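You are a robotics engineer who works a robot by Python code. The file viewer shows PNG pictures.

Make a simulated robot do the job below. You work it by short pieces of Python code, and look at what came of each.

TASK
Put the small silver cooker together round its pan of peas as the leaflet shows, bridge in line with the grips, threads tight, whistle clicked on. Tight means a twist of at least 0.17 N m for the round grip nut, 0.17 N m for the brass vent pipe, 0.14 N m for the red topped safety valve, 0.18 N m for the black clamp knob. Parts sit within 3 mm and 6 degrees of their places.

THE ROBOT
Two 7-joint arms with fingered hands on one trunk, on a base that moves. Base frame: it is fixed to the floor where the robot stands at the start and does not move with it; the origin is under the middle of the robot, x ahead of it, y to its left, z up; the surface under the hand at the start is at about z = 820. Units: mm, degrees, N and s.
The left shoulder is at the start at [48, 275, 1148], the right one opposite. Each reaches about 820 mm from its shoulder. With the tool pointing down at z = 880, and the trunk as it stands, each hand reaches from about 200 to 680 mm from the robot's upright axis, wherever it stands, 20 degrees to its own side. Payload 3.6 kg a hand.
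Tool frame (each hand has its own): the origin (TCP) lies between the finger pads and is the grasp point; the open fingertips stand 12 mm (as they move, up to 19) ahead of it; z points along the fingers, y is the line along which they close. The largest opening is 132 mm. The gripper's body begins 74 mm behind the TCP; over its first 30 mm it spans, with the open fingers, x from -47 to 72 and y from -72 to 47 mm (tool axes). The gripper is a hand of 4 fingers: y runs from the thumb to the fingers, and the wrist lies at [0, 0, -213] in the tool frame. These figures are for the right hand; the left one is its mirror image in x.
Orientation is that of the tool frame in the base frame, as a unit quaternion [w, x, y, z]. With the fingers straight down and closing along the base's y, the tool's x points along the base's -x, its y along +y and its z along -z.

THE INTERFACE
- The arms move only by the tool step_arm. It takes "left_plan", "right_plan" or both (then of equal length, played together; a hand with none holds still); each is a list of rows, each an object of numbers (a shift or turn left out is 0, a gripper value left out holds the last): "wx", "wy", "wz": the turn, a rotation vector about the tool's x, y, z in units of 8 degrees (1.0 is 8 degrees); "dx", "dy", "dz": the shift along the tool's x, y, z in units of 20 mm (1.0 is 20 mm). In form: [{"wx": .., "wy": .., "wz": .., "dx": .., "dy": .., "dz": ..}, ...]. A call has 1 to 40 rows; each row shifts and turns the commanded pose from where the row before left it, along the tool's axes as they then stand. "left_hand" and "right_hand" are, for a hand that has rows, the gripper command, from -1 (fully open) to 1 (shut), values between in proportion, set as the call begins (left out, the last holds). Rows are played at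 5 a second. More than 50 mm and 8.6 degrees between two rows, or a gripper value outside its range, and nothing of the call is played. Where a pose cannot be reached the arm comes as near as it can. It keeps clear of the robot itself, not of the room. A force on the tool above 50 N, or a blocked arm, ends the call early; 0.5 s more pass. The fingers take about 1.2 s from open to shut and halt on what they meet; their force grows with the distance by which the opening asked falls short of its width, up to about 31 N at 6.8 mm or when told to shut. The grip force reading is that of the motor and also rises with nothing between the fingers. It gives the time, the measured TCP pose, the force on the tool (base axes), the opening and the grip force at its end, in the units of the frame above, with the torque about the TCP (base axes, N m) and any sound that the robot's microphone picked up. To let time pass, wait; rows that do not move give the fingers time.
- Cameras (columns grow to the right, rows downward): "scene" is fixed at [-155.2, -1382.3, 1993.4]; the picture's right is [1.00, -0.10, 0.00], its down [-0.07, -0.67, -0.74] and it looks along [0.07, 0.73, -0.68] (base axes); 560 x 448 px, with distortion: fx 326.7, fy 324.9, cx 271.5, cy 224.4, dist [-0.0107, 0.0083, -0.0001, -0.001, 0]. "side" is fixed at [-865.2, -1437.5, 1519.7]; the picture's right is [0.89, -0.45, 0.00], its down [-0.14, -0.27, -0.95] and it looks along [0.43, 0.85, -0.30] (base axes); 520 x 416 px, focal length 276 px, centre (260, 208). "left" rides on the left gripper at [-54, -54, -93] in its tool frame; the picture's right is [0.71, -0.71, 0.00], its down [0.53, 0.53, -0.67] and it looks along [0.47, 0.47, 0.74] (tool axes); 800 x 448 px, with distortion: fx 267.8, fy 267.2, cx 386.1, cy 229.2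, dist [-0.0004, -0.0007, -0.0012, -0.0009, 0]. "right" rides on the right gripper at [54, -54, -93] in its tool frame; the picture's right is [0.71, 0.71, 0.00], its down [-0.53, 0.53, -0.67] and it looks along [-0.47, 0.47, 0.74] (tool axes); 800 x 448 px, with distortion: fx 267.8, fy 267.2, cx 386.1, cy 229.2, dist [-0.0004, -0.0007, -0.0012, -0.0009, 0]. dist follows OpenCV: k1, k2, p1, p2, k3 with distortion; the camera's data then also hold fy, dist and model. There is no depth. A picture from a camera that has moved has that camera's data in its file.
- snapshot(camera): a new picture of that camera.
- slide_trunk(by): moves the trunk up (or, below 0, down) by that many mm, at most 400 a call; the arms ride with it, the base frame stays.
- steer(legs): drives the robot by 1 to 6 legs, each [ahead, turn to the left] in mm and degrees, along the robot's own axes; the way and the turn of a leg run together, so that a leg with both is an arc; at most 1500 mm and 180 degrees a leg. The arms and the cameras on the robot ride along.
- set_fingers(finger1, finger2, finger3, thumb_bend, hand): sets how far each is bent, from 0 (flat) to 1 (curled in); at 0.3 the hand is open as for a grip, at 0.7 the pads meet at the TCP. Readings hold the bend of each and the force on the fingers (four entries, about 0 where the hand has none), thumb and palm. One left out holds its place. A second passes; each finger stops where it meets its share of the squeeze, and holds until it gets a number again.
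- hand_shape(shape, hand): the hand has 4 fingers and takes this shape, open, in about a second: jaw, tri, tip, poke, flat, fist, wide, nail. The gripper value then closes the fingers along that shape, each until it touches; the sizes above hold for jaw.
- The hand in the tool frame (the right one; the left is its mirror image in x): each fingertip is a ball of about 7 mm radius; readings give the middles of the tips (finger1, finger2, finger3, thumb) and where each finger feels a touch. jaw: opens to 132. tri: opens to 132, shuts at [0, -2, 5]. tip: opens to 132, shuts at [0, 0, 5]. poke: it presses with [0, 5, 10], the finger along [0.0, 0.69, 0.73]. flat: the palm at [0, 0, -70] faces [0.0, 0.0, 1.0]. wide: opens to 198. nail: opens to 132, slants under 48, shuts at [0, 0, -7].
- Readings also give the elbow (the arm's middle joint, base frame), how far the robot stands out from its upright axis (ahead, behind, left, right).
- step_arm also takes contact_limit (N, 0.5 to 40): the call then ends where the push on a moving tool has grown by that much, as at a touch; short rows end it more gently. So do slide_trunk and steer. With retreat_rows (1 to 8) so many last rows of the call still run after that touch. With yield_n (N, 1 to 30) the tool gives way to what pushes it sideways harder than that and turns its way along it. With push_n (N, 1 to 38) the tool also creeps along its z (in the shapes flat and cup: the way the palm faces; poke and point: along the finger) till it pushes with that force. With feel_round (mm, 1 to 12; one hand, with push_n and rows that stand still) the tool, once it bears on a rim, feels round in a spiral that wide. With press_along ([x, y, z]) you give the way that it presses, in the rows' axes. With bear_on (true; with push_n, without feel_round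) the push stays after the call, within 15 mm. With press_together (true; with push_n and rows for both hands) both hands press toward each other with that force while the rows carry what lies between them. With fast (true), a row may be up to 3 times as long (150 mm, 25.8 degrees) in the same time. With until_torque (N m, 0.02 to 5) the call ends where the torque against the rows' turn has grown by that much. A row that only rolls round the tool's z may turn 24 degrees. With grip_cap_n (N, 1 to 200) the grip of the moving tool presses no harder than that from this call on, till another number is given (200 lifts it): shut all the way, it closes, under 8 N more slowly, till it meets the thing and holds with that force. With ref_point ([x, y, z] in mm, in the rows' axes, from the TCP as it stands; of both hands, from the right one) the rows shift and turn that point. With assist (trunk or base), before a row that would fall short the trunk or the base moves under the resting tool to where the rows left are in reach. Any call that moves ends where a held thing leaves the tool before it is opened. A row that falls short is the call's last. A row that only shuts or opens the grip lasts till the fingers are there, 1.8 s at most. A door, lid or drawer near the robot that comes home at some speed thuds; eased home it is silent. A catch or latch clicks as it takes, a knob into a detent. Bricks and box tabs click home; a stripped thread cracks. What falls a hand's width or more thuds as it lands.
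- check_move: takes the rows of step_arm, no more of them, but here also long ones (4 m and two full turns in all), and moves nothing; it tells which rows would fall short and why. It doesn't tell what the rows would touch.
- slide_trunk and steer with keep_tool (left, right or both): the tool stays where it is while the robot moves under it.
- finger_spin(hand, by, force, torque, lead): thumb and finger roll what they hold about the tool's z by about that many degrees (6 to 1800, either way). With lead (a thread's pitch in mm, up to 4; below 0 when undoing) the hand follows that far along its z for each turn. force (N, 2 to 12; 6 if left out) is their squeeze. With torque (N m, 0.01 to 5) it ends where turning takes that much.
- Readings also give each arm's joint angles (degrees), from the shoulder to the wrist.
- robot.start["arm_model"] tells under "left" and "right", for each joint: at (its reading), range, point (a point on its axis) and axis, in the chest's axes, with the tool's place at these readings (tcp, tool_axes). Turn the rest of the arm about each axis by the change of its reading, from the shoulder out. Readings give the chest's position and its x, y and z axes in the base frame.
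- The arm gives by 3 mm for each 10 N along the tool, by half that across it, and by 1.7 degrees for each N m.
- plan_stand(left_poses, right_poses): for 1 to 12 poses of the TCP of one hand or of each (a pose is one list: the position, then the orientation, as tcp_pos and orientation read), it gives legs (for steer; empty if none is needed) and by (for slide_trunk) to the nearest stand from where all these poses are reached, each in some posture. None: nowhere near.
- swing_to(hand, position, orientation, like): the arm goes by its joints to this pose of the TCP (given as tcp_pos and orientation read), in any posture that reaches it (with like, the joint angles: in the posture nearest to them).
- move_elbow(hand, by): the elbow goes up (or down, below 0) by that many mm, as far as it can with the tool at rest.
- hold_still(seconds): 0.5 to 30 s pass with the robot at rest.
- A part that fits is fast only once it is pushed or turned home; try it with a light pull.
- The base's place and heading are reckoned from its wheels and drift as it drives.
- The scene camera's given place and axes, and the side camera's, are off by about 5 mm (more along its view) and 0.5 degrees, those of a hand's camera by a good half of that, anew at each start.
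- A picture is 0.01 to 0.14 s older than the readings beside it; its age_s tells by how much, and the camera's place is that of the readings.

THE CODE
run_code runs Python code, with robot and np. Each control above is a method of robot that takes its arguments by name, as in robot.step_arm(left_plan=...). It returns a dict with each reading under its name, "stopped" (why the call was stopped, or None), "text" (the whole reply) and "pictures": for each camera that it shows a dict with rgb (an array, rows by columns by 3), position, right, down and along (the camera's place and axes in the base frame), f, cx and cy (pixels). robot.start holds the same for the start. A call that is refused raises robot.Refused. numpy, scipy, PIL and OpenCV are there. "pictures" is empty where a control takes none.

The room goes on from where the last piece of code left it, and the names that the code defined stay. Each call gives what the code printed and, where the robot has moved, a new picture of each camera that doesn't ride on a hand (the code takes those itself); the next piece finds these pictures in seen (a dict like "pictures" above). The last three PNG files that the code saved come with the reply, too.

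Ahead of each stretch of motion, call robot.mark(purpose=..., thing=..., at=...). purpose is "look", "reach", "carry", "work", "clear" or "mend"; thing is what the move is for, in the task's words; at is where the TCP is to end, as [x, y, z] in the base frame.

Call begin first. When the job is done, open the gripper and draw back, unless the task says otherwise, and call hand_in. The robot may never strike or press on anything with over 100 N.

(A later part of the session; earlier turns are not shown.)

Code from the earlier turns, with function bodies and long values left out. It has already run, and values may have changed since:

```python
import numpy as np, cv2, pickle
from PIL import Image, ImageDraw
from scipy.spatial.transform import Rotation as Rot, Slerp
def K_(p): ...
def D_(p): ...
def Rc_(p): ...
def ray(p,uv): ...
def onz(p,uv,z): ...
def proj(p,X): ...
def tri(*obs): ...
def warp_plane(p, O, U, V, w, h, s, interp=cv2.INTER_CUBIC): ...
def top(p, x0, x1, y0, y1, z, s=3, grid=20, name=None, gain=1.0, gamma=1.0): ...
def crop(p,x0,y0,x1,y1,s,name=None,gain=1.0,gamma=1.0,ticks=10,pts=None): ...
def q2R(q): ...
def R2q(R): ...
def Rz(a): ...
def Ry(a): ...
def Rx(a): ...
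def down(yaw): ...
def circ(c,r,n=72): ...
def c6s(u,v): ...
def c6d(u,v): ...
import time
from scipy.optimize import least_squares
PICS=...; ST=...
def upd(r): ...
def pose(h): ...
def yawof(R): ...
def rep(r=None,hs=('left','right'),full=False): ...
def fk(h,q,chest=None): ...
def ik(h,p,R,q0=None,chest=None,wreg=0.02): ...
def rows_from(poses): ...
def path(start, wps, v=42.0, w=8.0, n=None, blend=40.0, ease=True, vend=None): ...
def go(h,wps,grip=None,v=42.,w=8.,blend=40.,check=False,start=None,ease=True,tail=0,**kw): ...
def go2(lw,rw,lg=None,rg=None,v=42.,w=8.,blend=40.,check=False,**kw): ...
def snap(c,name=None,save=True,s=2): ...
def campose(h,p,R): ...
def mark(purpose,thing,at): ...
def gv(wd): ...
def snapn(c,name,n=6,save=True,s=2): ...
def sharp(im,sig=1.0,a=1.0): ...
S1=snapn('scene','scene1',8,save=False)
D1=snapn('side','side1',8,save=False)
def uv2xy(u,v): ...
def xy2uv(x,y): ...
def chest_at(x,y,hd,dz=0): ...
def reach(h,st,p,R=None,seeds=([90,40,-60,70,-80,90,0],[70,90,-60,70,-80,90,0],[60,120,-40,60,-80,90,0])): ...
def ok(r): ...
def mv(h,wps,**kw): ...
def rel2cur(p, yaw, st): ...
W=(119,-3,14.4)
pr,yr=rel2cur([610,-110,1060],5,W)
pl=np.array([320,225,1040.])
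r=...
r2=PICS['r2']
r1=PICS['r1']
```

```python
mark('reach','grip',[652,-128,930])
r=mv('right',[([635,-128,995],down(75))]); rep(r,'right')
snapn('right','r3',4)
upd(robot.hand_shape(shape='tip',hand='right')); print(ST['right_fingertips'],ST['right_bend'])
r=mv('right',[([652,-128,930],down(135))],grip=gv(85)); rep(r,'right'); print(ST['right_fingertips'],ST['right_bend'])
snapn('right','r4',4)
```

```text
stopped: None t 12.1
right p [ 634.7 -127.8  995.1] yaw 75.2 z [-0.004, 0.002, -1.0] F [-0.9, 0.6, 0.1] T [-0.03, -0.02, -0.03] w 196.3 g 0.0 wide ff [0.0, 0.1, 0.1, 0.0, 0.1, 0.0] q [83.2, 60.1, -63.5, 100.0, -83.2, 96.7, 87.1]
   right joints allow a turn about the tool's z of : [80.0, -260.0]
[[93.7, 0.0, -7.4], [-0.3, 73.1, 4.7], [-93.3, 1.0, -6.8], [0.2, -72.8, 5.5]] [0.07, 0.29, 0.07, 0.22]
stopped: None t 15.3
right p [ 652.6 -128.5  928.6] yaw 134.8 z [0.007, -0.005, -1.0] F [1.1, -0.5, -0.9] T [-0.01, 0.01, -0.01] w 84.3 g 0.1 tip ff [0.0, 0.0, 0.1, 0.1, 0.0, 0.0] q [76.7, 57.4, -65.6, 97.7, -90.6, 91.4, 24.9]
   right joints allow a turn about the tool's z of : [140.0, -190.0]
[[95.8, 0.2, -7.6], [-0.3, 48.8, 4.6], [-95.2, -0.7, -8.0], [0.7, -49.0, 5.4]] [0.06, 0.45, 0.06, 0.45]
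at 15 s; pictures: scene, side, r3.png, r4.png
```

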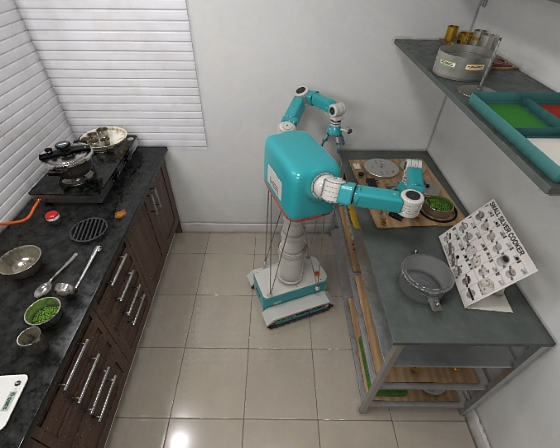

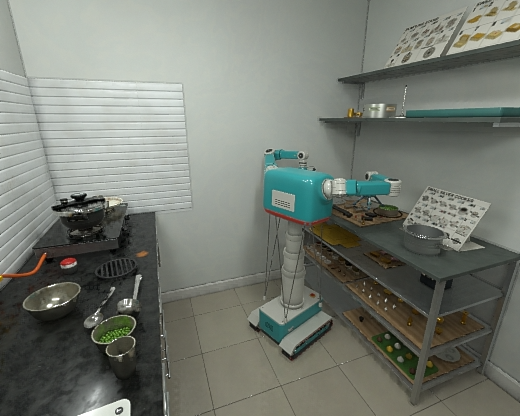

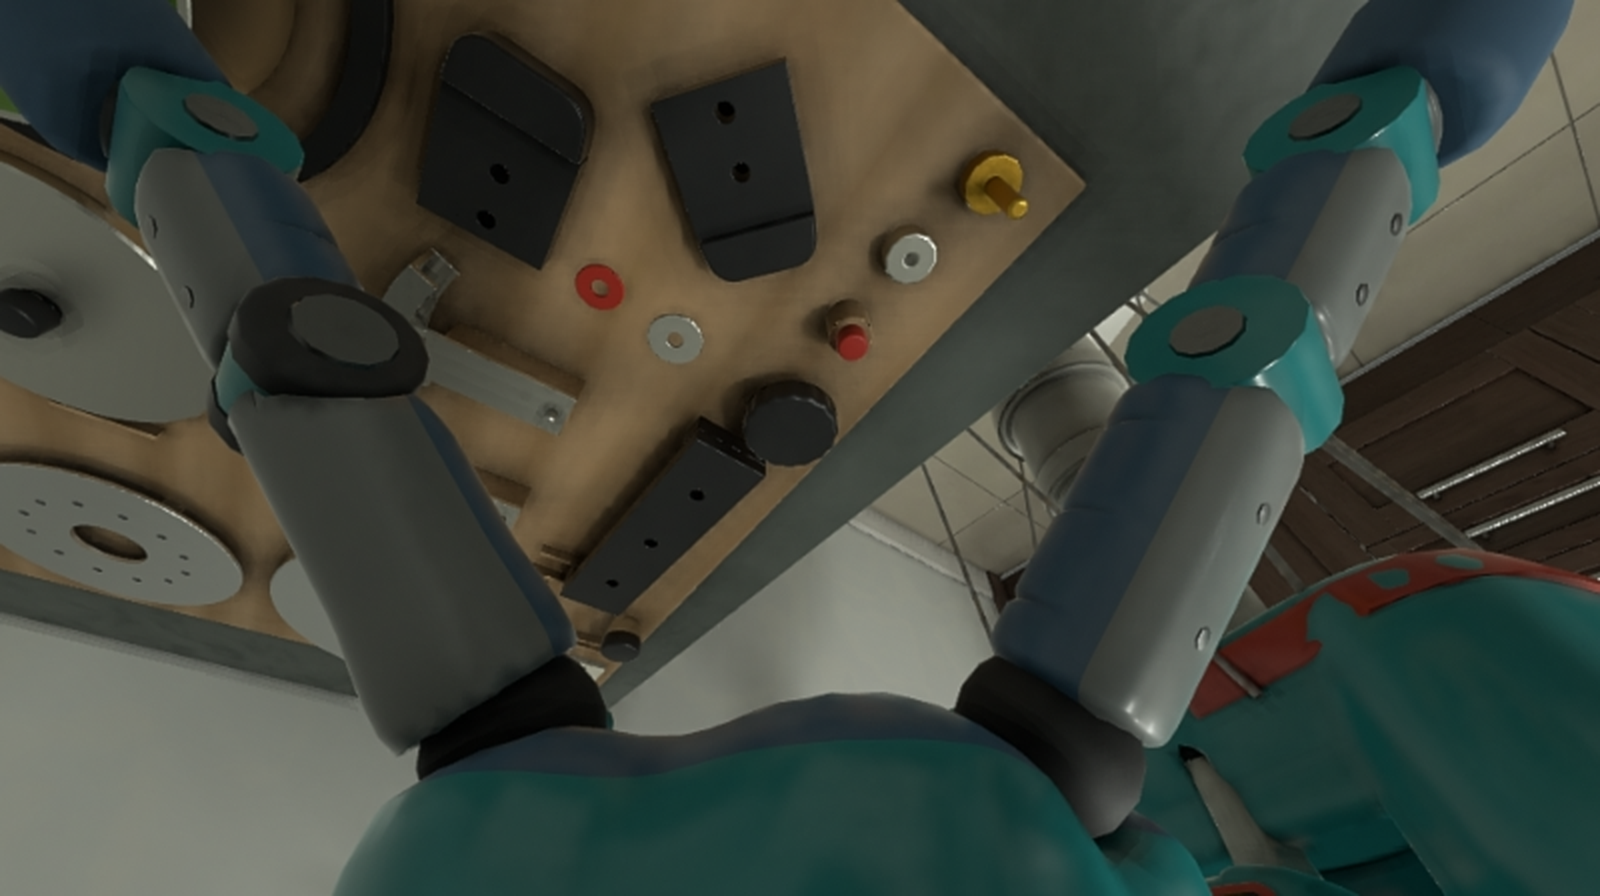

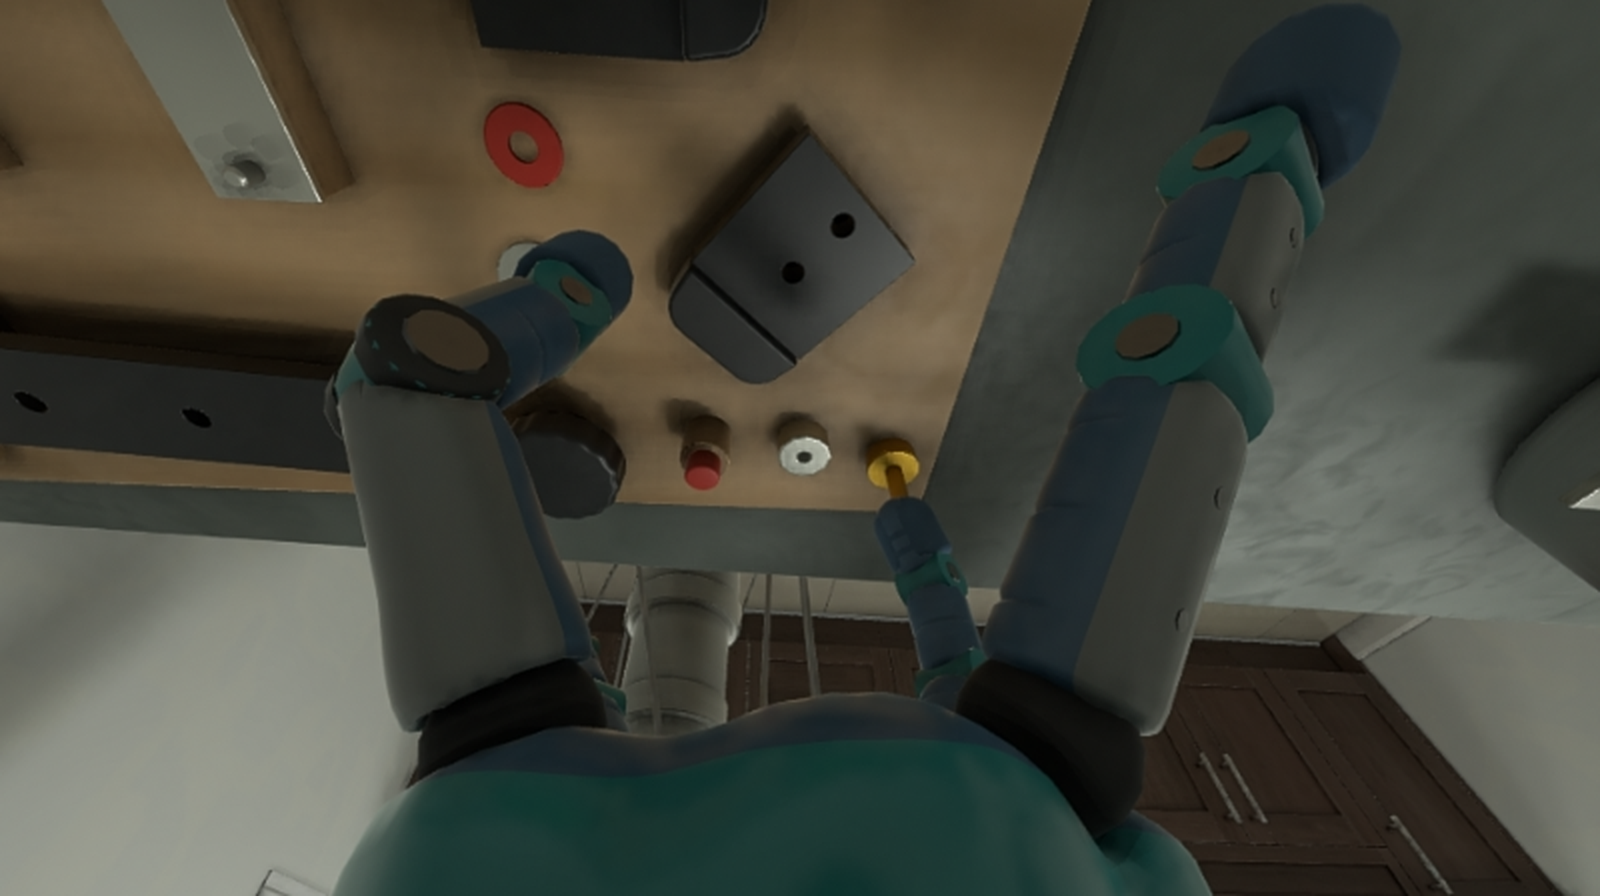

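```python
lib3=r'''
from scipy.ndimage import map_coordinates, gaussian_filter1d
try: HE
except NameError: HE=np.zeros(6)
def corr(p,he=None):
    # picture with the calibrated camera mount
    he=HE if he is None else he
    q=dict(p); Rc=Rc_(p); q['position']=np.array(p['position'])+Rc@he[:3]
    Rn=Rc@Rot.from_rotvec(np.radians(he[3:])).as_matrix(); q['right'],q['down'],q['along']=Rn[:,0],Rn[:,1],Rn[:,2]
    return q
def C(n): return corr(PICS[n])
def samp(p,X):
    uv=proj(p,X.reshape(-1,3)); im=p['f32'] if 'f32' in p else p['rgb'].astype(np.float32)
    o=np.stack([map_coordinates(im[...,k],[uv[:,1],uv[:,0]],order=1,mode='constant',cval=np.nan) for k in range(3)],-1)
    return o.reshape(X.shape[:-1]+(3,))
def cfit(p,c,r,dr=2.,arc=None,pol=0,n=72,it=3,fixr=False,ret=False,sig=None):
    # circle in the level plane through c; pol +1: brighter outside, -1: darker outside, 0: any change of colour
    c=np.array(c,float); a=np.radians(np.linspace(*(arc or (0,360)),n,endpoint=arc is not None)) if not isinstance(arc,np.ndarray) else np.radians(arc)
    for k in range(it):
        rs=np.linspace(max(r-dr,0.05),r+dr,61); dirs=np.stack([np.cos(a),np.sin(a),0*a],1)
        X=c+dirs[:,None,:]*rs[None,:,None]; I=samp(p,X)
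        G=gaussian_filter1d(I,sig or 2.0,axis=1,order=1)
        g=np.linalg.norm(G,axis=2) if pol==0 else pol*G.sum(2)
        good=~np.isnan(g).any(1); g=np.nan_to_num(g); j=g.argmax(1); m=g.max(1)
        # centroid of the gradient peak
        rr=np.zeros(len(a))
        for i in range(len(a)):
            lo=hi=j[i]
            while lo>0 and g[i,lo-1]>.55*m[i]: lo-=1
            while hi<60 and g[i,hi+1]>.55*m[i]: hi+=1
            wv=g[i,lo:hi+1]-.55*m[i]+1e-9; rr[i]=(rs[lo:hi+1]*wv).sum()/wv.sum()
        good&=(j>1)&(j<59)&(m>.25*np.median(m[good]) if good.any() else False)
        if good.sum()<5: return None
        E=(c+dirs*rr[:,None])[good]
        f=lambda x:np.linalg.norm(E[:,:2]-x[:2],axis=1)-(r if fixr else x[2])
        s=least_squares(f,[c[0],c[1],r],loss='cauchy',f_scale=max(.15,dr/10)); c[:2]=s.x[:2]
        if not fixr: r=s.x[2]
        e=np.abs(f(s.x)); dr=max(dr*.75,min(dr,1.5))
    out=dict(c=c.copy(),r=float(r),med=float(np.median(e)),n=int(good.sum()),uv=proj(p,c)[0])
    if ret: out['E']=E
    return out
def px(u,v): return (u/2-.25,v/2-.25)
'''
open('lib3.py','w').write(lib3); exec(lib3)
obs={ # name: (z guess, radius, {picture: pixel in the 2x view})
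'seal':(839,11.5,{'r2':(748,344),'r3':(599,287),'r4':(523,145)}),
'sealh':(839,4,{'r2':(748,344),'r3':(599,287),'r4':(523,145)}),
'washer':(839,14,{'r2':(805,313),'r3':(676,339)}),
'A1':(850,3.3,{'r2':(651,212),'r3':(726,110),'r4':(843,226)}),
'A2':(850,3.3,{'r2':(691,215),'r3':(741,171),'r4':(793,272)}),
'B1':(850,3.3,{'r2':(679,383),'r3':(486,218)}),
'B2':(850,3.3,{'r2':(657,362),'r3':(500,174)}),
'nut':(852,11,{'r2':(803,84),'r3':(911,258),'r4':(805,455)}),
'br1':(865,4,{'r2':(948,368),'r3':(697,495),'r4':(196,417)}),
'br2':(865,4,{'r2':(978,426),'r3':(651,543),'r4':(30,402)}),
'br3':(865,4,{'r2':(1004,476),'r3':(612,583)}),
}
OB={}
for k,(z,r,d) in obs.items():
    X,e=tri(*[(PICS[n],px(*uv)) for n,uv in d.items()]); print(k,X,e)
    OB[k]={}
    for n,uv in d.items():
        f=cfit(PICS[n],onz(PICS[n],px(*uv),X[2]),r,dr=2)
        print('    ',n,f['c'],'r %.2f med %.2f n %d'%(f['r'],f['med'],f['n'])); OB[k][n]=f['uv']
```

```text
seal [691.25 -48.87 830.83] [1.92, 0.33, 1.94]
     r2 [691.78 -47.54 830.83] r 11.94 med 0.15 n 72
     r3 [690.87 -48.79 830.83] r 12.03 med 0.13 n 72
     r4 [691.27 -51.07 830.83] r 11.93 med 0.08 n 72
sealh [691.25 -48.87 830.83] [1.92, 0.33, 1.94]
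     r2 [691.95 -47.04 830.83] r 4.13 med 0.13 n 72
     r3 [690.82 -48.99 830.83] r 3.93 med 0.10 n 72
     r4 [690.91 -50.69 830.83] r 4.48 med 0.07 n 72
washer [646.64 -41.81 833.78] [0.98, 0.98]
     r2 [647.51 -40.22 833.78] r 14.16 med 0.19 n 72
     r3 [646.47 -42.31 833.78] r 14.23 med 0.21 n 72
A1 [ 670.79 -149.88  845.39] [1.94, 0.95, 1.39]
     r2 [ 671.04 -147.89  845.39] r 3.62 med 0.12 n 72
     r3 [ 670.09 -149.7   845.39] r 3.66 med 0.13 n 72
     r4 [ 671.66 -150.89  845.39] r 3.81 med 0.04 n 72
A2 [ 655.65 -134.18  844.45] [1.71, 0.53, 1.5]
     r2 [ 656.12 -132.33  844.45] r 3.54 med 0.16 n 72
     r3 [ 654.99 -134.03  844.45] r 3.66 med 0.12 n 72
     r4 [ 656.11 -135.45  844.45] r 3.79 med 0.06 n 72
B1 [742.87 -61.2  843.64] [0.71, 0.71]
     r2 [743.73 -60.27 843.64] r 3.41 med 0.14 n 72
     r3 [742.42 -61.48 843.64] r 3.81 med 0.10 n 72
B2 [740.92 -82.8  844.72] [0.8, 0.8]
     r2 [741.31 -82.32 844.72] r 3.32 med 0.10 n 72
     r3 [740.87 -83.61 844.72] r 3.73 med 0.08 n 72
nut [ 571.42 -141.01  842.82] [2.06, 0.98, 1.98]
     r2 [ 571.65 -139.15  842.82] r 11.66 med 0.18 n 72
     r3 [ 570.14 -140.99  842.82] r 11.36 med 0.15 n 72
     r4 [ 572.03 -142.51  842.82] r 10.90 med 0.17 n 72
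br1 [600.8   55.34 855.88] [12.87, 15.13, 27.89]
     r2 [594.15  40.81 855.88] r 4.64 med 0.23 n 72
     r3 [594.67  38.31 855.88] r 4.51 med 0.15 n 72
     r4 [604.67  93.09 855.88] r 4.42 med 0.15 n 72
br2 [608.06 112.1  856.42] [11.54, 13.06, 24.5]
     r2 [601.72  99.14 856.42] r 4.31 med 0.18 n 72
     r3 [602.17  96.94 856.42] r 4.42 med 0.22 n 72
     r4 [612.7  149.48 856.42] r 4.56 med 0.10 n 72
br3 [608.52 161.04 852.91] [0.72, 0.72]
     r2 [609.17 161.41 852.91] r 4.56 med 0.15 n 72
     r3 [608.39 159.51 852.91] r 4.19 med 0.10 n 72
at 15 s; pictures: none, as the robot has not moved
```

```python
OB['br3']['r4']=OB['br2']['r4']; OB['br2']['r4']=OB['br1'].pop('r4')
OB.pop('sealh')
# more points: pin top, valve top, board corner
extra={'pin':(862,7,{'r2':(851,173),'r3':(852,343),'r4':(702,472)}),
'trivh':(840,21,{'r2':(800,663),'r3':(110,543)}),'trivo':(840,80,{'r2':(800,659),'r3':(110,543)})}
X,e=tri(*[(PICS[n],px(*uv)) for n,uv in extra['trivh'][2].items()]); print(X,e)
OB['triv']={}
for n in('r2','r3'):
    f=cfit(PICS[n],X,21,dr=4); print(f); OB['triv'][n]=f['uv']
def bundle(OB,he0=None,sp=0.25,sr=0.04,spx=0.25,prior=(2.2,0.25),fixhe=False,verbose=True):
    names=list(OB); pics=sorted({n for k in OB for n in OB[k]})
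    X0=np.array([tri(*[(C(n),uv) for n,uv in OB[k].items()])[0] for k in names])
    def f(x):
        he=HE if fixhe else x[:6]; dp=x[6:6+6*len(pics)].reshape(-1,6); X=x[6+6*len(pics):].reshape(-1,3)
        res=[x[:3]/prior[0],x[3:6]/prior[1],(dp[:,:3]/sp).ravel(),(dp[:,3:]/sr).ravel()]
        for j,n in enumerate(pics):
            p=corr(PICS[n],he+dp[j]); idx=[i for i,k in enumerate(names) if n in OB[k]]
            res.append(((proj(p,X[idx])-np.array([OB[names[i]][n] for i in idx]))/spx).ravel())
        return np.concatenate(res)
    s=least_squares(f,np.r_[HE,np.zeros(6*len(pics)),X0.ravel()],loss='soft_l1',f_scale=2.)
    cov=np.linalg.inv(s.jac.T@s.jac); X=s.x[6+6*len(pics):].reshape(-1,3)
    if verbose:
        print('he',s.x[:6],'sd',np.sqrt(np.diag(cov))[:6],'rms px',np.sqrt(np.mean(f(s.x)[6+6*len(pics):]**2))*spx)
        for n,d in zip(pics,s.x[6:6+6*len(pics)].reshape(-1,6)): print('  pose',n,d)
        for k,x in zip(names,X): print('  ',k,x)
    return s.x[:6],dict(zip(names,X))
he,XX=bundle(OB)
```

```text
[939.4  320.59 837.34] [0.18, 0.18]
{'c': array([940.7 , 321.17, 837.34]), 'r': 20.79805307662229, 'med': 0.2117621156424523, 'n': 72, 'uv': array([399.5 , 331.43])}
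{'c': array([938.03, 319.33, 837.34]), 'r': 19.573105839543985, 'med': 0.7390637754136531, 'n': 72, 'uv': array([ 55.59, 271.15])}
he [-0.98 -1.27 -1.11  0.01 -0.09 -0.03] sd [0.56 1.66 1.8  0.11 0.18 0.2 ] rms px 0.11574964352272006
  pose r2 [-0.02  0.06 -0.11 -0.01  0.   -0.  ]
  pose r3 [ 0.   -0.16  0.26  0.02  0.01 -0.  ]
  pose r4 [ 0.    0.08 -0.14 -0.01 -0.01  0.01]
   seal [692.79 -49.11 829.44]
   washer [648.33 -41.5  830.92]
   A1 [ 672.21 -149.99  842.1 ]
   A2 [ 656.87 -134.29  842.14]
   B1 [744.71 -61.97 842.56]
   B2 [743.73 -83.24 841.39]
   nut [ 571.7  -141.29  840.72]
   br1 [594.98  42.65 850.26]
   br2 [602.68 101.51 851.21]
   br3 [609.91 162.24 850.21]
   triv [939.53 316.85 838.31]
at 15 s; pictures: none, as the robot has not moved
```

```python
HE=he.copy()
def topc(p,c,half,z,s=8,grid=10,name=None,gain=1.6,gamma=.7):
    return top(p,c[0]-half,c[0]+half,c[1]-half,c[1]+half,z,s=s,grid=grid,name=name,gain=gain,gamma=gamma)
def side(*ims,name='a.png'):
    h=max(i.shape[0] for i in ims); Image.fromarray(np.hstack([np.pad(i,((0,h-i.shape[0]),(0,4),(0,0))) for i in ims])).save(name)
side(topc(C('r4'),(652,-128),55,842.1,s=8),topc(C('r3'),(652,-128),55,842.1,s=8))
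crop(PICS['r4'],320,50,480,260,7,'b.png',gain=2,gamma=.7)
d=XX['A2']-XX['A1']; print(np.linalg.norm(d),np.degrees(np.arctan2(d[1],d[0])))
```

```text
21.94760423870329 134.35345651520782
at 15 s; pictures: a.png, b.png
```

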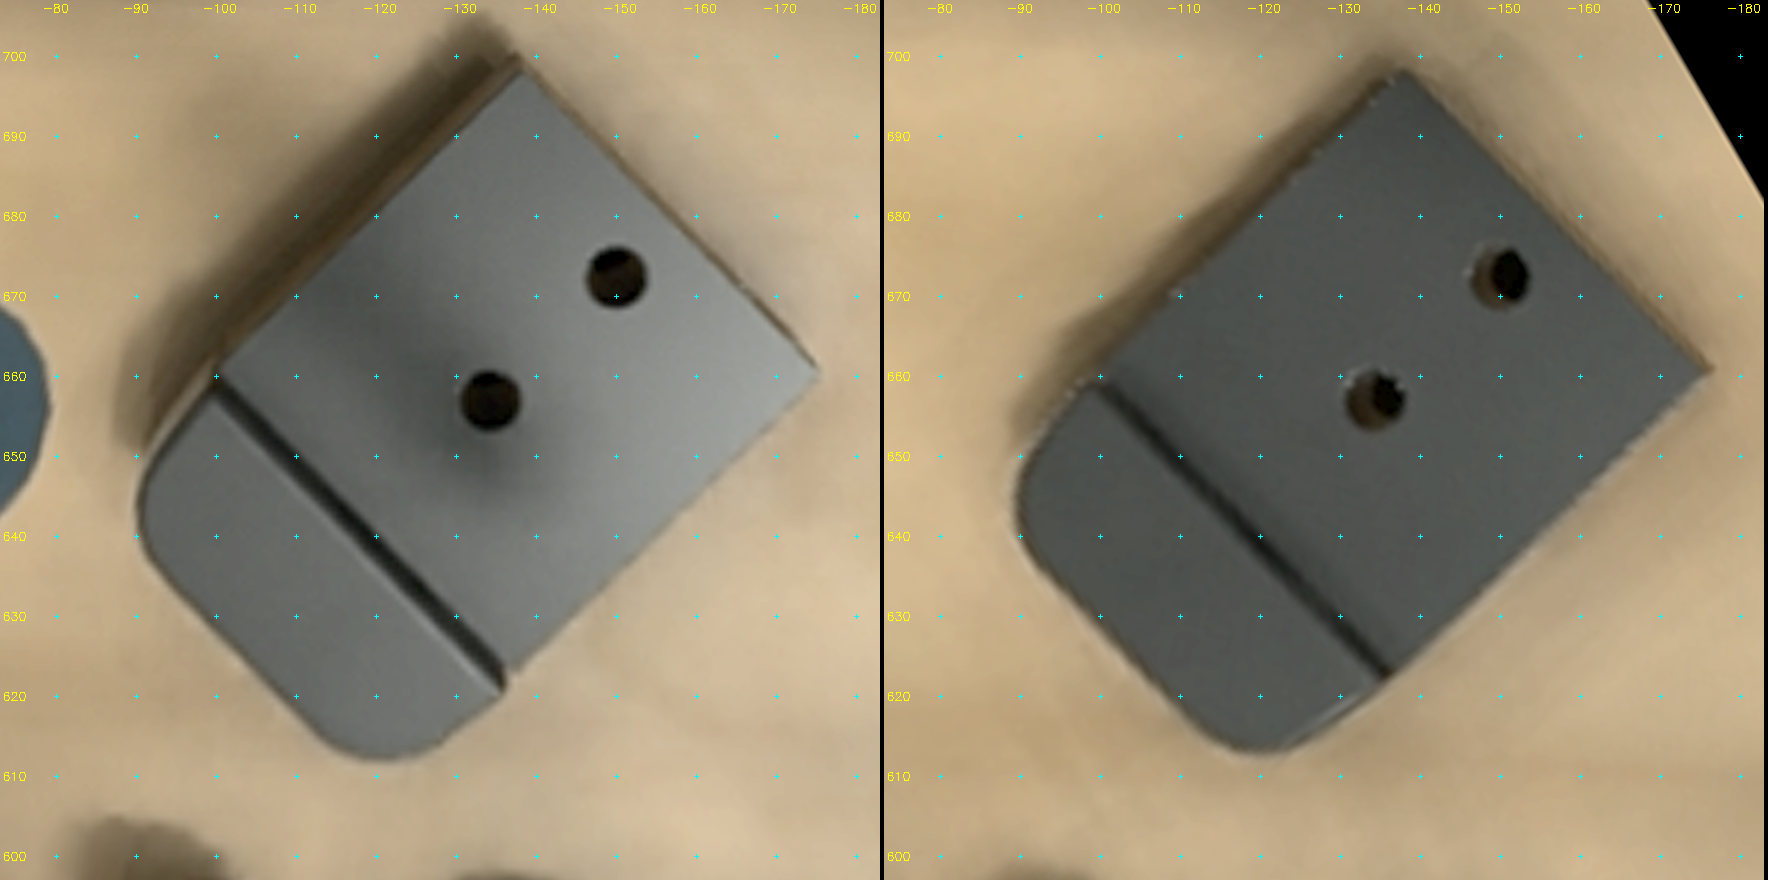

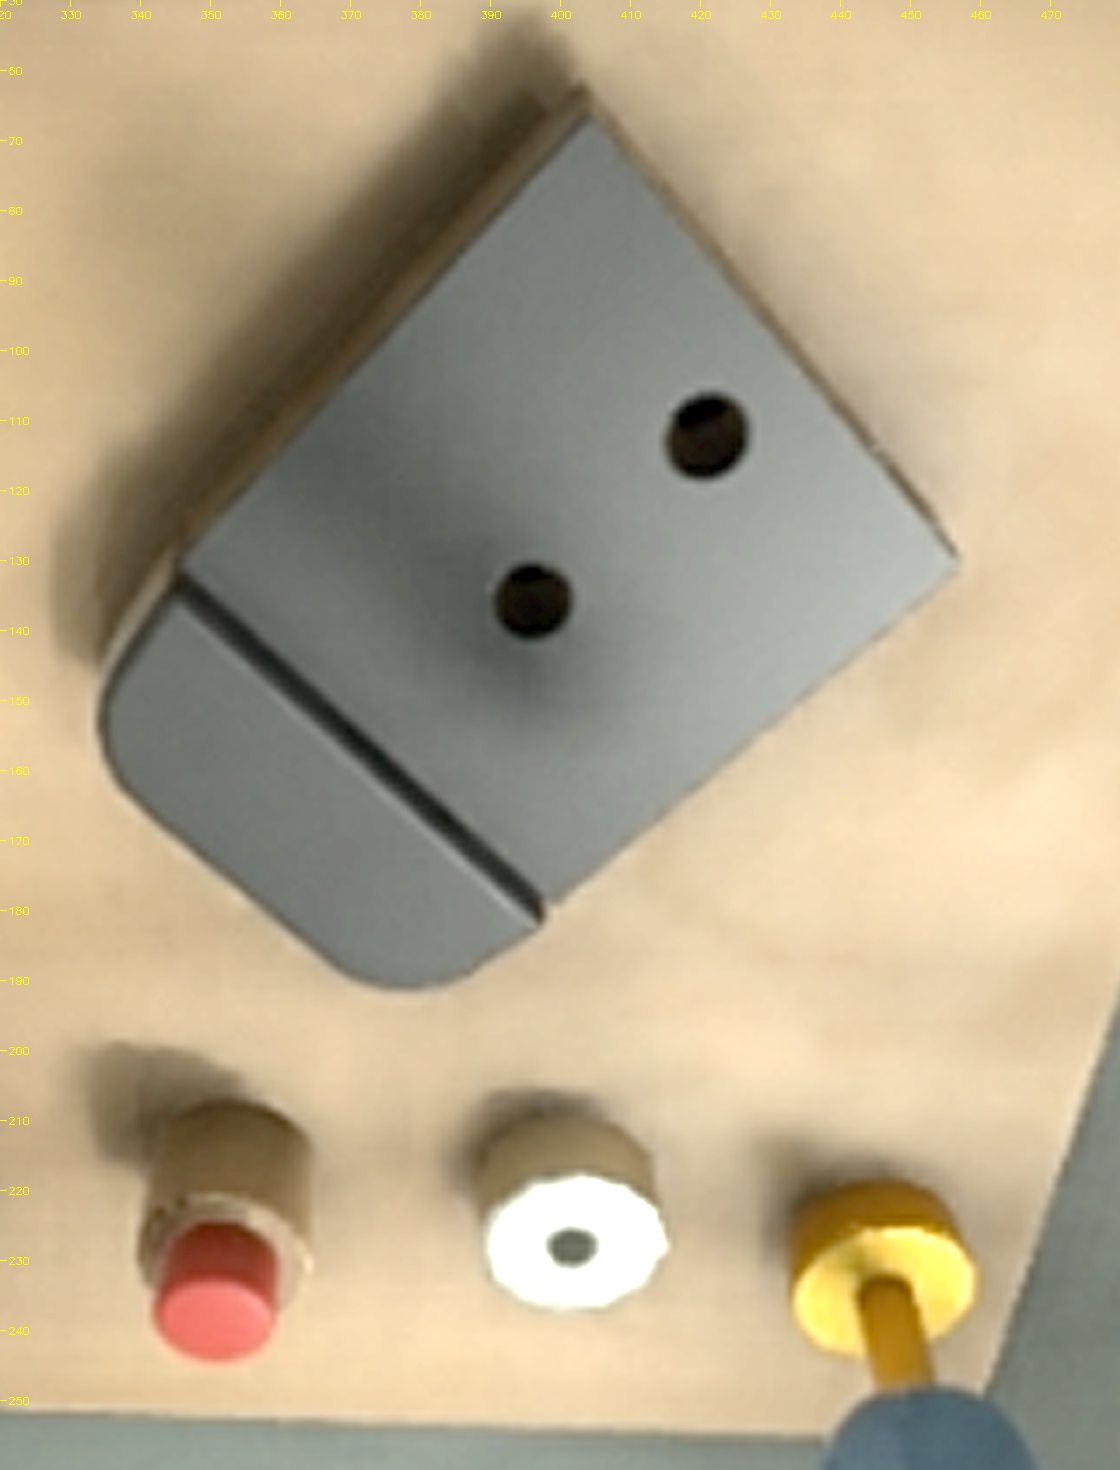

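```python
u=np.array([np.cos(np.radians(134.6)),np.sin(np.radians(134.6)),0]); g=XX['A2']+6.5*u
mark('reach','grip',[g[0],g[1],841])
upd(robot.set_fingers(finger3=0.38,hand='right')); print(ST['right_fingertips'],ST['right_bend'],ST['right_shape'])
r=mv('right',[([g[0],g[1],856],down(134.6))]); rep(r,'right')
r=go('right',[([g[0],g[1],841],down(134.6))],v=5,contact_limit=4,ease=False); rep(r,'right')
snapn('right','r5',3)
```

```text
[[95.8, 0.2, -7.6], [-0.3, 48.8, 4.6], [-83.8, 0.4, 0.1], [0.7, -49.0, 5.4]] [0.06, 0.45, 0.18, 0.44] fingers
stopped: None t 17.0
right p [ 653.6 -130.3  855.1] yaw 134.7 z [-0.006, 0.007, -1.0] F [0.1, 0.0, 0.2] T [-0.02, 0.01, -0.01] w 92.8 g 0.0 fingers ff [0.0, 0.0, 0.0, 0.0, 0.1, 0.1] q [70.1, 54.7, -68.7, 95.5, -96.4, 84.6, 23.7]
   right joints allow a turn about the tool's z of : [150.0, -190.0]
stopped: None t 18.1
right p [ 651.1 -129.5  843.4] yaw 134.7 z [0.002, 0.004, -1.0] F [0.0, 0.5, 0.7] T [-0.03, 0.01, 0.03] w 92.8 g 0.1 fingers ff [0.0, 0.7, 0.1, 0.1, 0.0, 0.1] q [69.0, 54.3, -69.4, 96.0, -97.9, 83.5, 24.5]
   right_touch : [None, [1.0, 50.7, 12.5], None, None]
   right joints allow a turn about the tool's z of : [150.0, -190.0]
at 18 s; pictures: scene, side, r5.png
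```

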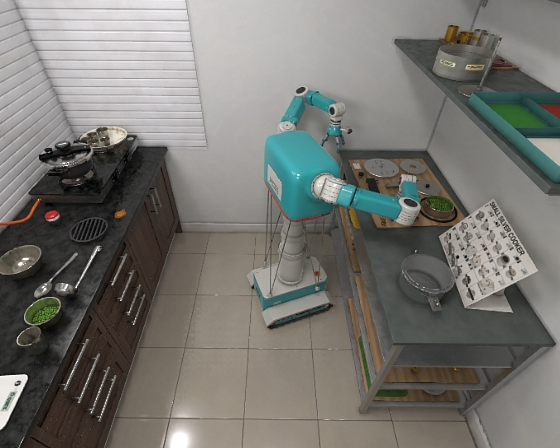

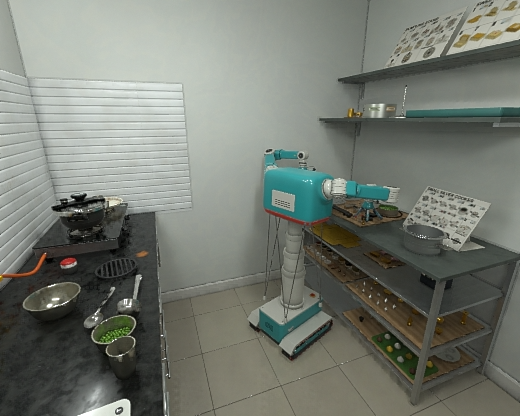

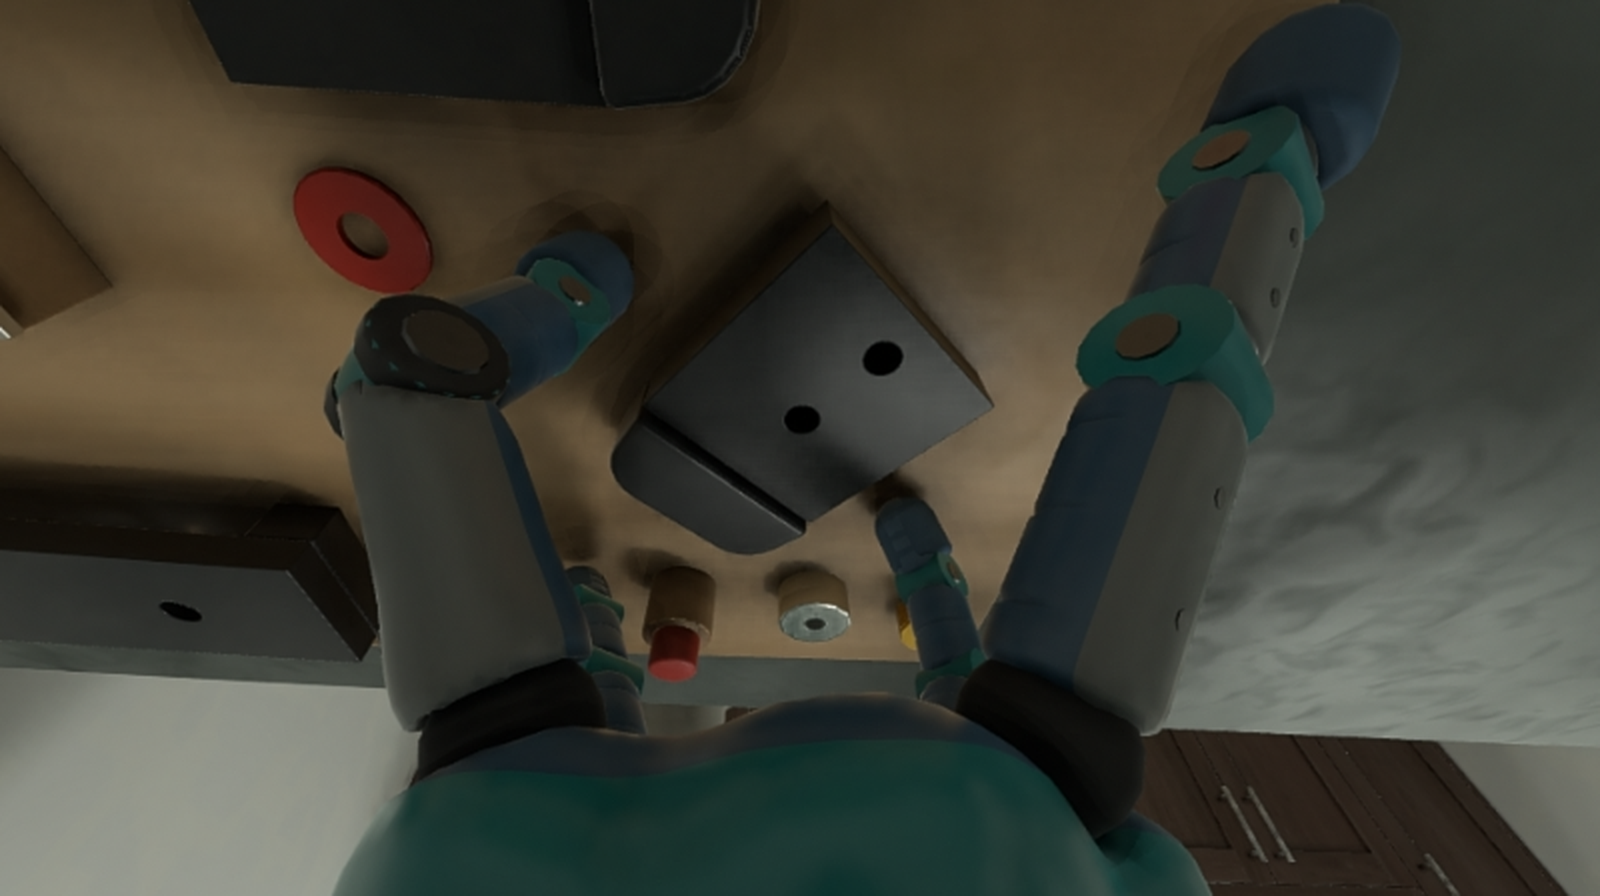

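```python
print(ST['right_fingertips'],ST['right_bend'])
import re
def cm_tips(h,rows):
    t=robot.check_move(**{h+'_plan':rows})['text']; m=re.search(h+r' fingertips at the last pose.*?: (\[\[.*?\]\])',t); return np.array(eval(m.group(1)))
t0=time.time(); print(cm_tips('right',[dict(dx=0.)]),time.time()-t0)
t0=time.time(); print(cm_tips('right',[dict(wz=-180/8.)]),time.time()-t0)
r=upd(robot.set_fingers(finger2=0.7,thumb_bend=0.7,hand='right')); rep(r,'right'); print(ST['right_fingertips'],ST['right_bend'])
snapn('right','r6',3)
```

```text
[[95.8, 0.2, -7.6], [-0.3, 48.8, 4.6], [-83.8, 0.4, 0.1], [0.7, -49.0, 5.4]] [0.06, 0.44, 0.18, 0.44]
[[ 717. -198.  851.]
 [ 616. -164.  838.]
 [ 592.  -70.  842.]
 [ 686.  -96.  838.]] 0.12506437301635742
[[ 584.  -62.  850.]
 [ 686.  -96.  838.]
 [ 710. -190.  843.]
 [ 616. -164.  838.]] 0.18144583702087402
stopped: None t 19.3
right p [ 650.7 -128.9  847.7] yaw 134.7 z [0.013, 0.01, -1.0] F [-0.4, -0.9, 8.9] T [0.17, -0.16, 0.0] w 85.3 g 8.5 fingers ff [0.0, 4.7, 0.1, 0.1, 12.4, 0.1] q [69.1, 54.7, -69.1, 96.4, -98.1, 83.2, 24.7]
   left_mean force : [0.18, 0.07, -0.13]
   right_mean force : [0.82, 0.47, 4.08]
   right_touch : [None, [0.0, 33.4, 7.1], None, [0.7, -25.4, 16.1]]
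[[95.8, 0.2, -7.6], [-0.2, 39.2, 5.5], [-84.0, -0.7, 1.0], [0.7, -24.5, 10.8]] [0.06, 0.5, 0.18, 0.66]
at 19 s; pictures: scene, side, r6.png
```

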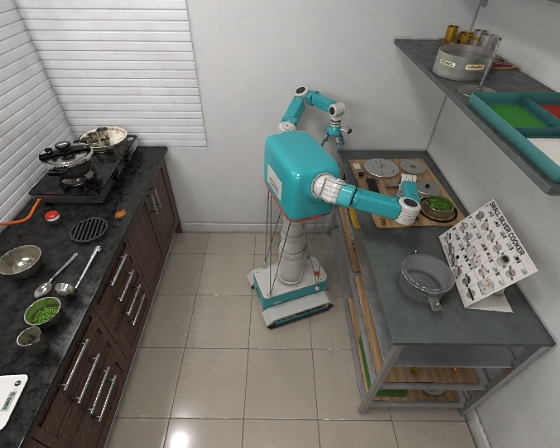

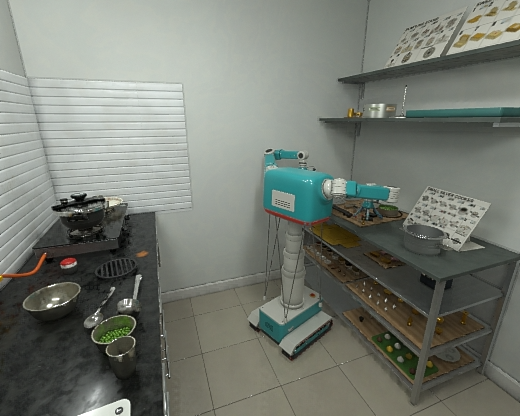

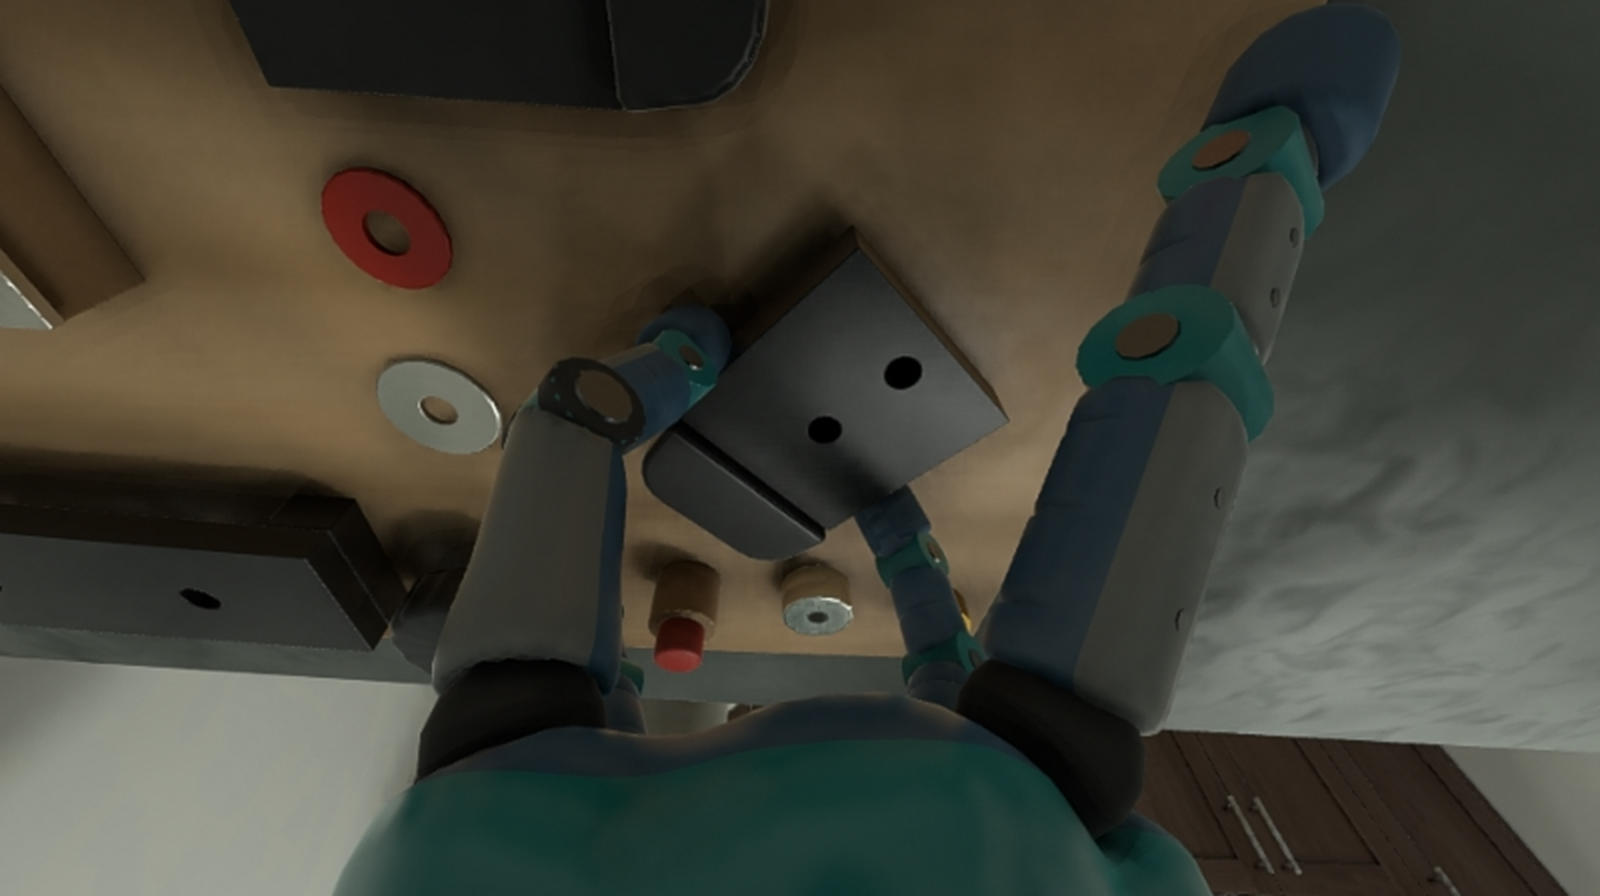

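```python
lib4=r'''
def cmdpose(h,n=3):
    # the commanded pose, read from check_move (moves nothing)
    rng=np.random.default_rng(0); cols=[]
    for ax in('dx','dy'):
        a=cm_tips(h,[{ax:15.}]).mean(0); b=cm_tips(h,[{ax:-15.}]).mean(0); cols.append((a-b)/np.linalg.norm(a-b))
    M=np.array([cols[0],cols[1],np.cross(*cols)]).T; u,s,vt=np.linalg.svd(M); R=u@vt
    ps=[]
    for k in range(n):
        d=R.T@(np.ones(3)*(k+.5)/n); sh=dict(dx=d[0]/20,dy=d[1]/20,dz=d[2]/20)
        for w in({}, dict(wx=22.5),dict(wy=22.5),dict(wz=22.5)):
            ps.append(cm_tips(h,[{**sh,**w}]).mean(0)-R@d)
    return np.mean(ps,0),R
'''
exec(lib4)
t0=time.time(); pc,Rc=cmdpose('right'); print(pc,yawof(Rc),Rc[:,2].round(4).tolist(),time.time()-t0)
```

```text
[ 650.69 -130.04  842.58] 134.47653411566162 [0.0023, -0.0024, -1.0] 8.03073787689209
at 19 s; pictures: scene, side
```

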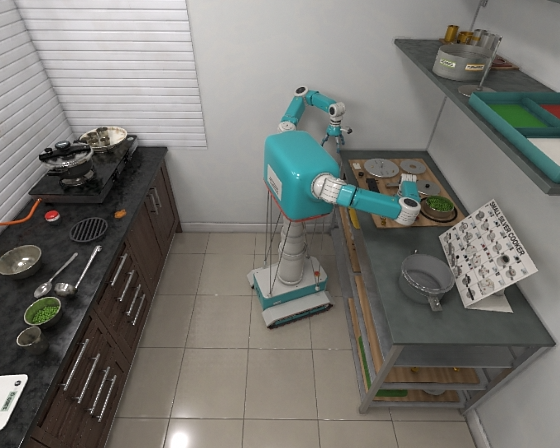

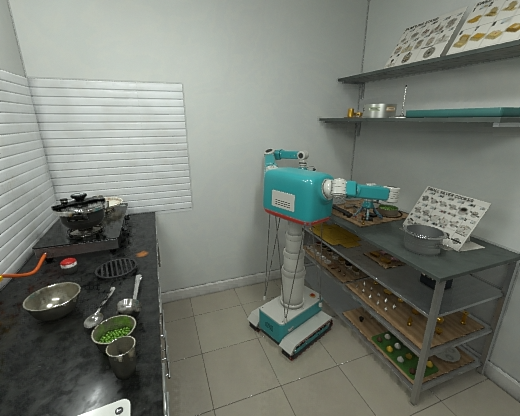

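```python
lib5=r'''
try: CMD
except NameError: CMD={}
def cmd(h):
    if CMD.get(h) is None: CMD[h]=cmdpose(h)
    return CMD[h]
SPECIAL=('push_n','yield_n','feel_round','assist','until_torque')
def play(h,rows,grip=None,end=None,**kw):
    r=None
    while rows:
        a={h+'_plan':rows[:40]}; rows=rows[40:]
        if grip is not None: a[h+'_hand']=float(grip)
        r=upd(robot.step_arm(**a,**kw))
        if r['stopped']: break
    CMD[h]=end if not(r['stopped'] or any(k in kw for k in SPECIAL) or 'out of reach' in r['text']) else None
    return r
def mv(h,wps,grip=None,v=42.,w=8.,blend=40.,ease=True,tail=0,dry=False,**kw):
    st=cmd(h); ps=path(st,wps,v,w,blend=blend,ease=ease)
    pk=ps if len(ps)<=41 else path(st,wps,v,w,n=40,blend=blend,ease=ease)
    c=robot.check_move(**{h+'_plan':rows_from(pk)})
    if dry: print(len(ps)-1,'rows',c['text']); return
    assert ok(c),'not in reach'
    r=play(h,rows_from(ps)+[dict(dx=0.)]*tail,grip,ps[-1],**kw)
    p,R=pose(h); print('   -> off target by',p-ps[-1][0],np.degrees(Rot.from_matrix(R@ps[-1][1].T).as_rotvec()))
    return r
def nudge(h,d=(0,0,0),rv=(0,0,0),**kw):
    p,R=cmd(h); return mv(h,[(p+np.array(d,float),Rot.from_rotvec(np.radians(rv)).as_matrix()@R)],**kw)
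def steer(legs,**kw):
    r=upd(robot.steer(legs=legs,**kw)); CMD.clear(); print('base',ST['robot x, y, heading'],r['stopped']); return r
'''
open('lib5.py','w').write(lib4+lib5); exec(lib5)
CMD['right']=(pc,Rc)
mark('carry','grip',[650,-140,900])
r=mv('right',[([650.7,-131,895],down(134.5))],v=20,tail=0); rep(r,'right'); print(ST['right_fingertips'],ST['right_bend'])
snapn('right','r7',3)
```

```text
-> off target by [-0.2  0.5  0.6] [ 0.17 -0.19  0.22]
stopped: None t 20.6
right p [ 650.5 -130.5  895.6] yaw 134.7 z [0.003, 0.003, -1.0] F [-0.1, 0.6, -0.4] T [0.02, 0.01, 0.03] w 85.2 g 4.8 fingers ff [0.1, 4.2, 0.1, 0.0, 4.3, 0.0] q [73.3, 56.7, -66.6, 97.9, -93.4, 88.3, 25.0]
   right_touch : [None, [-0.3, 33.9, 7.8], None, [-0.4, -20.2, 10.9]]
   right joints allow a turn about the tool's z of : [150.0, -190.0]
[[95.8, 0.2, -7.6], [-0.1, 38.6, 6.5], [-78.1, -0.2, 2.4], [0.1, -25.8, 10.3]] [0.06, 0.51, 0.25, 0.66]
at 21 s; pictures: scene, side, r7.png
```

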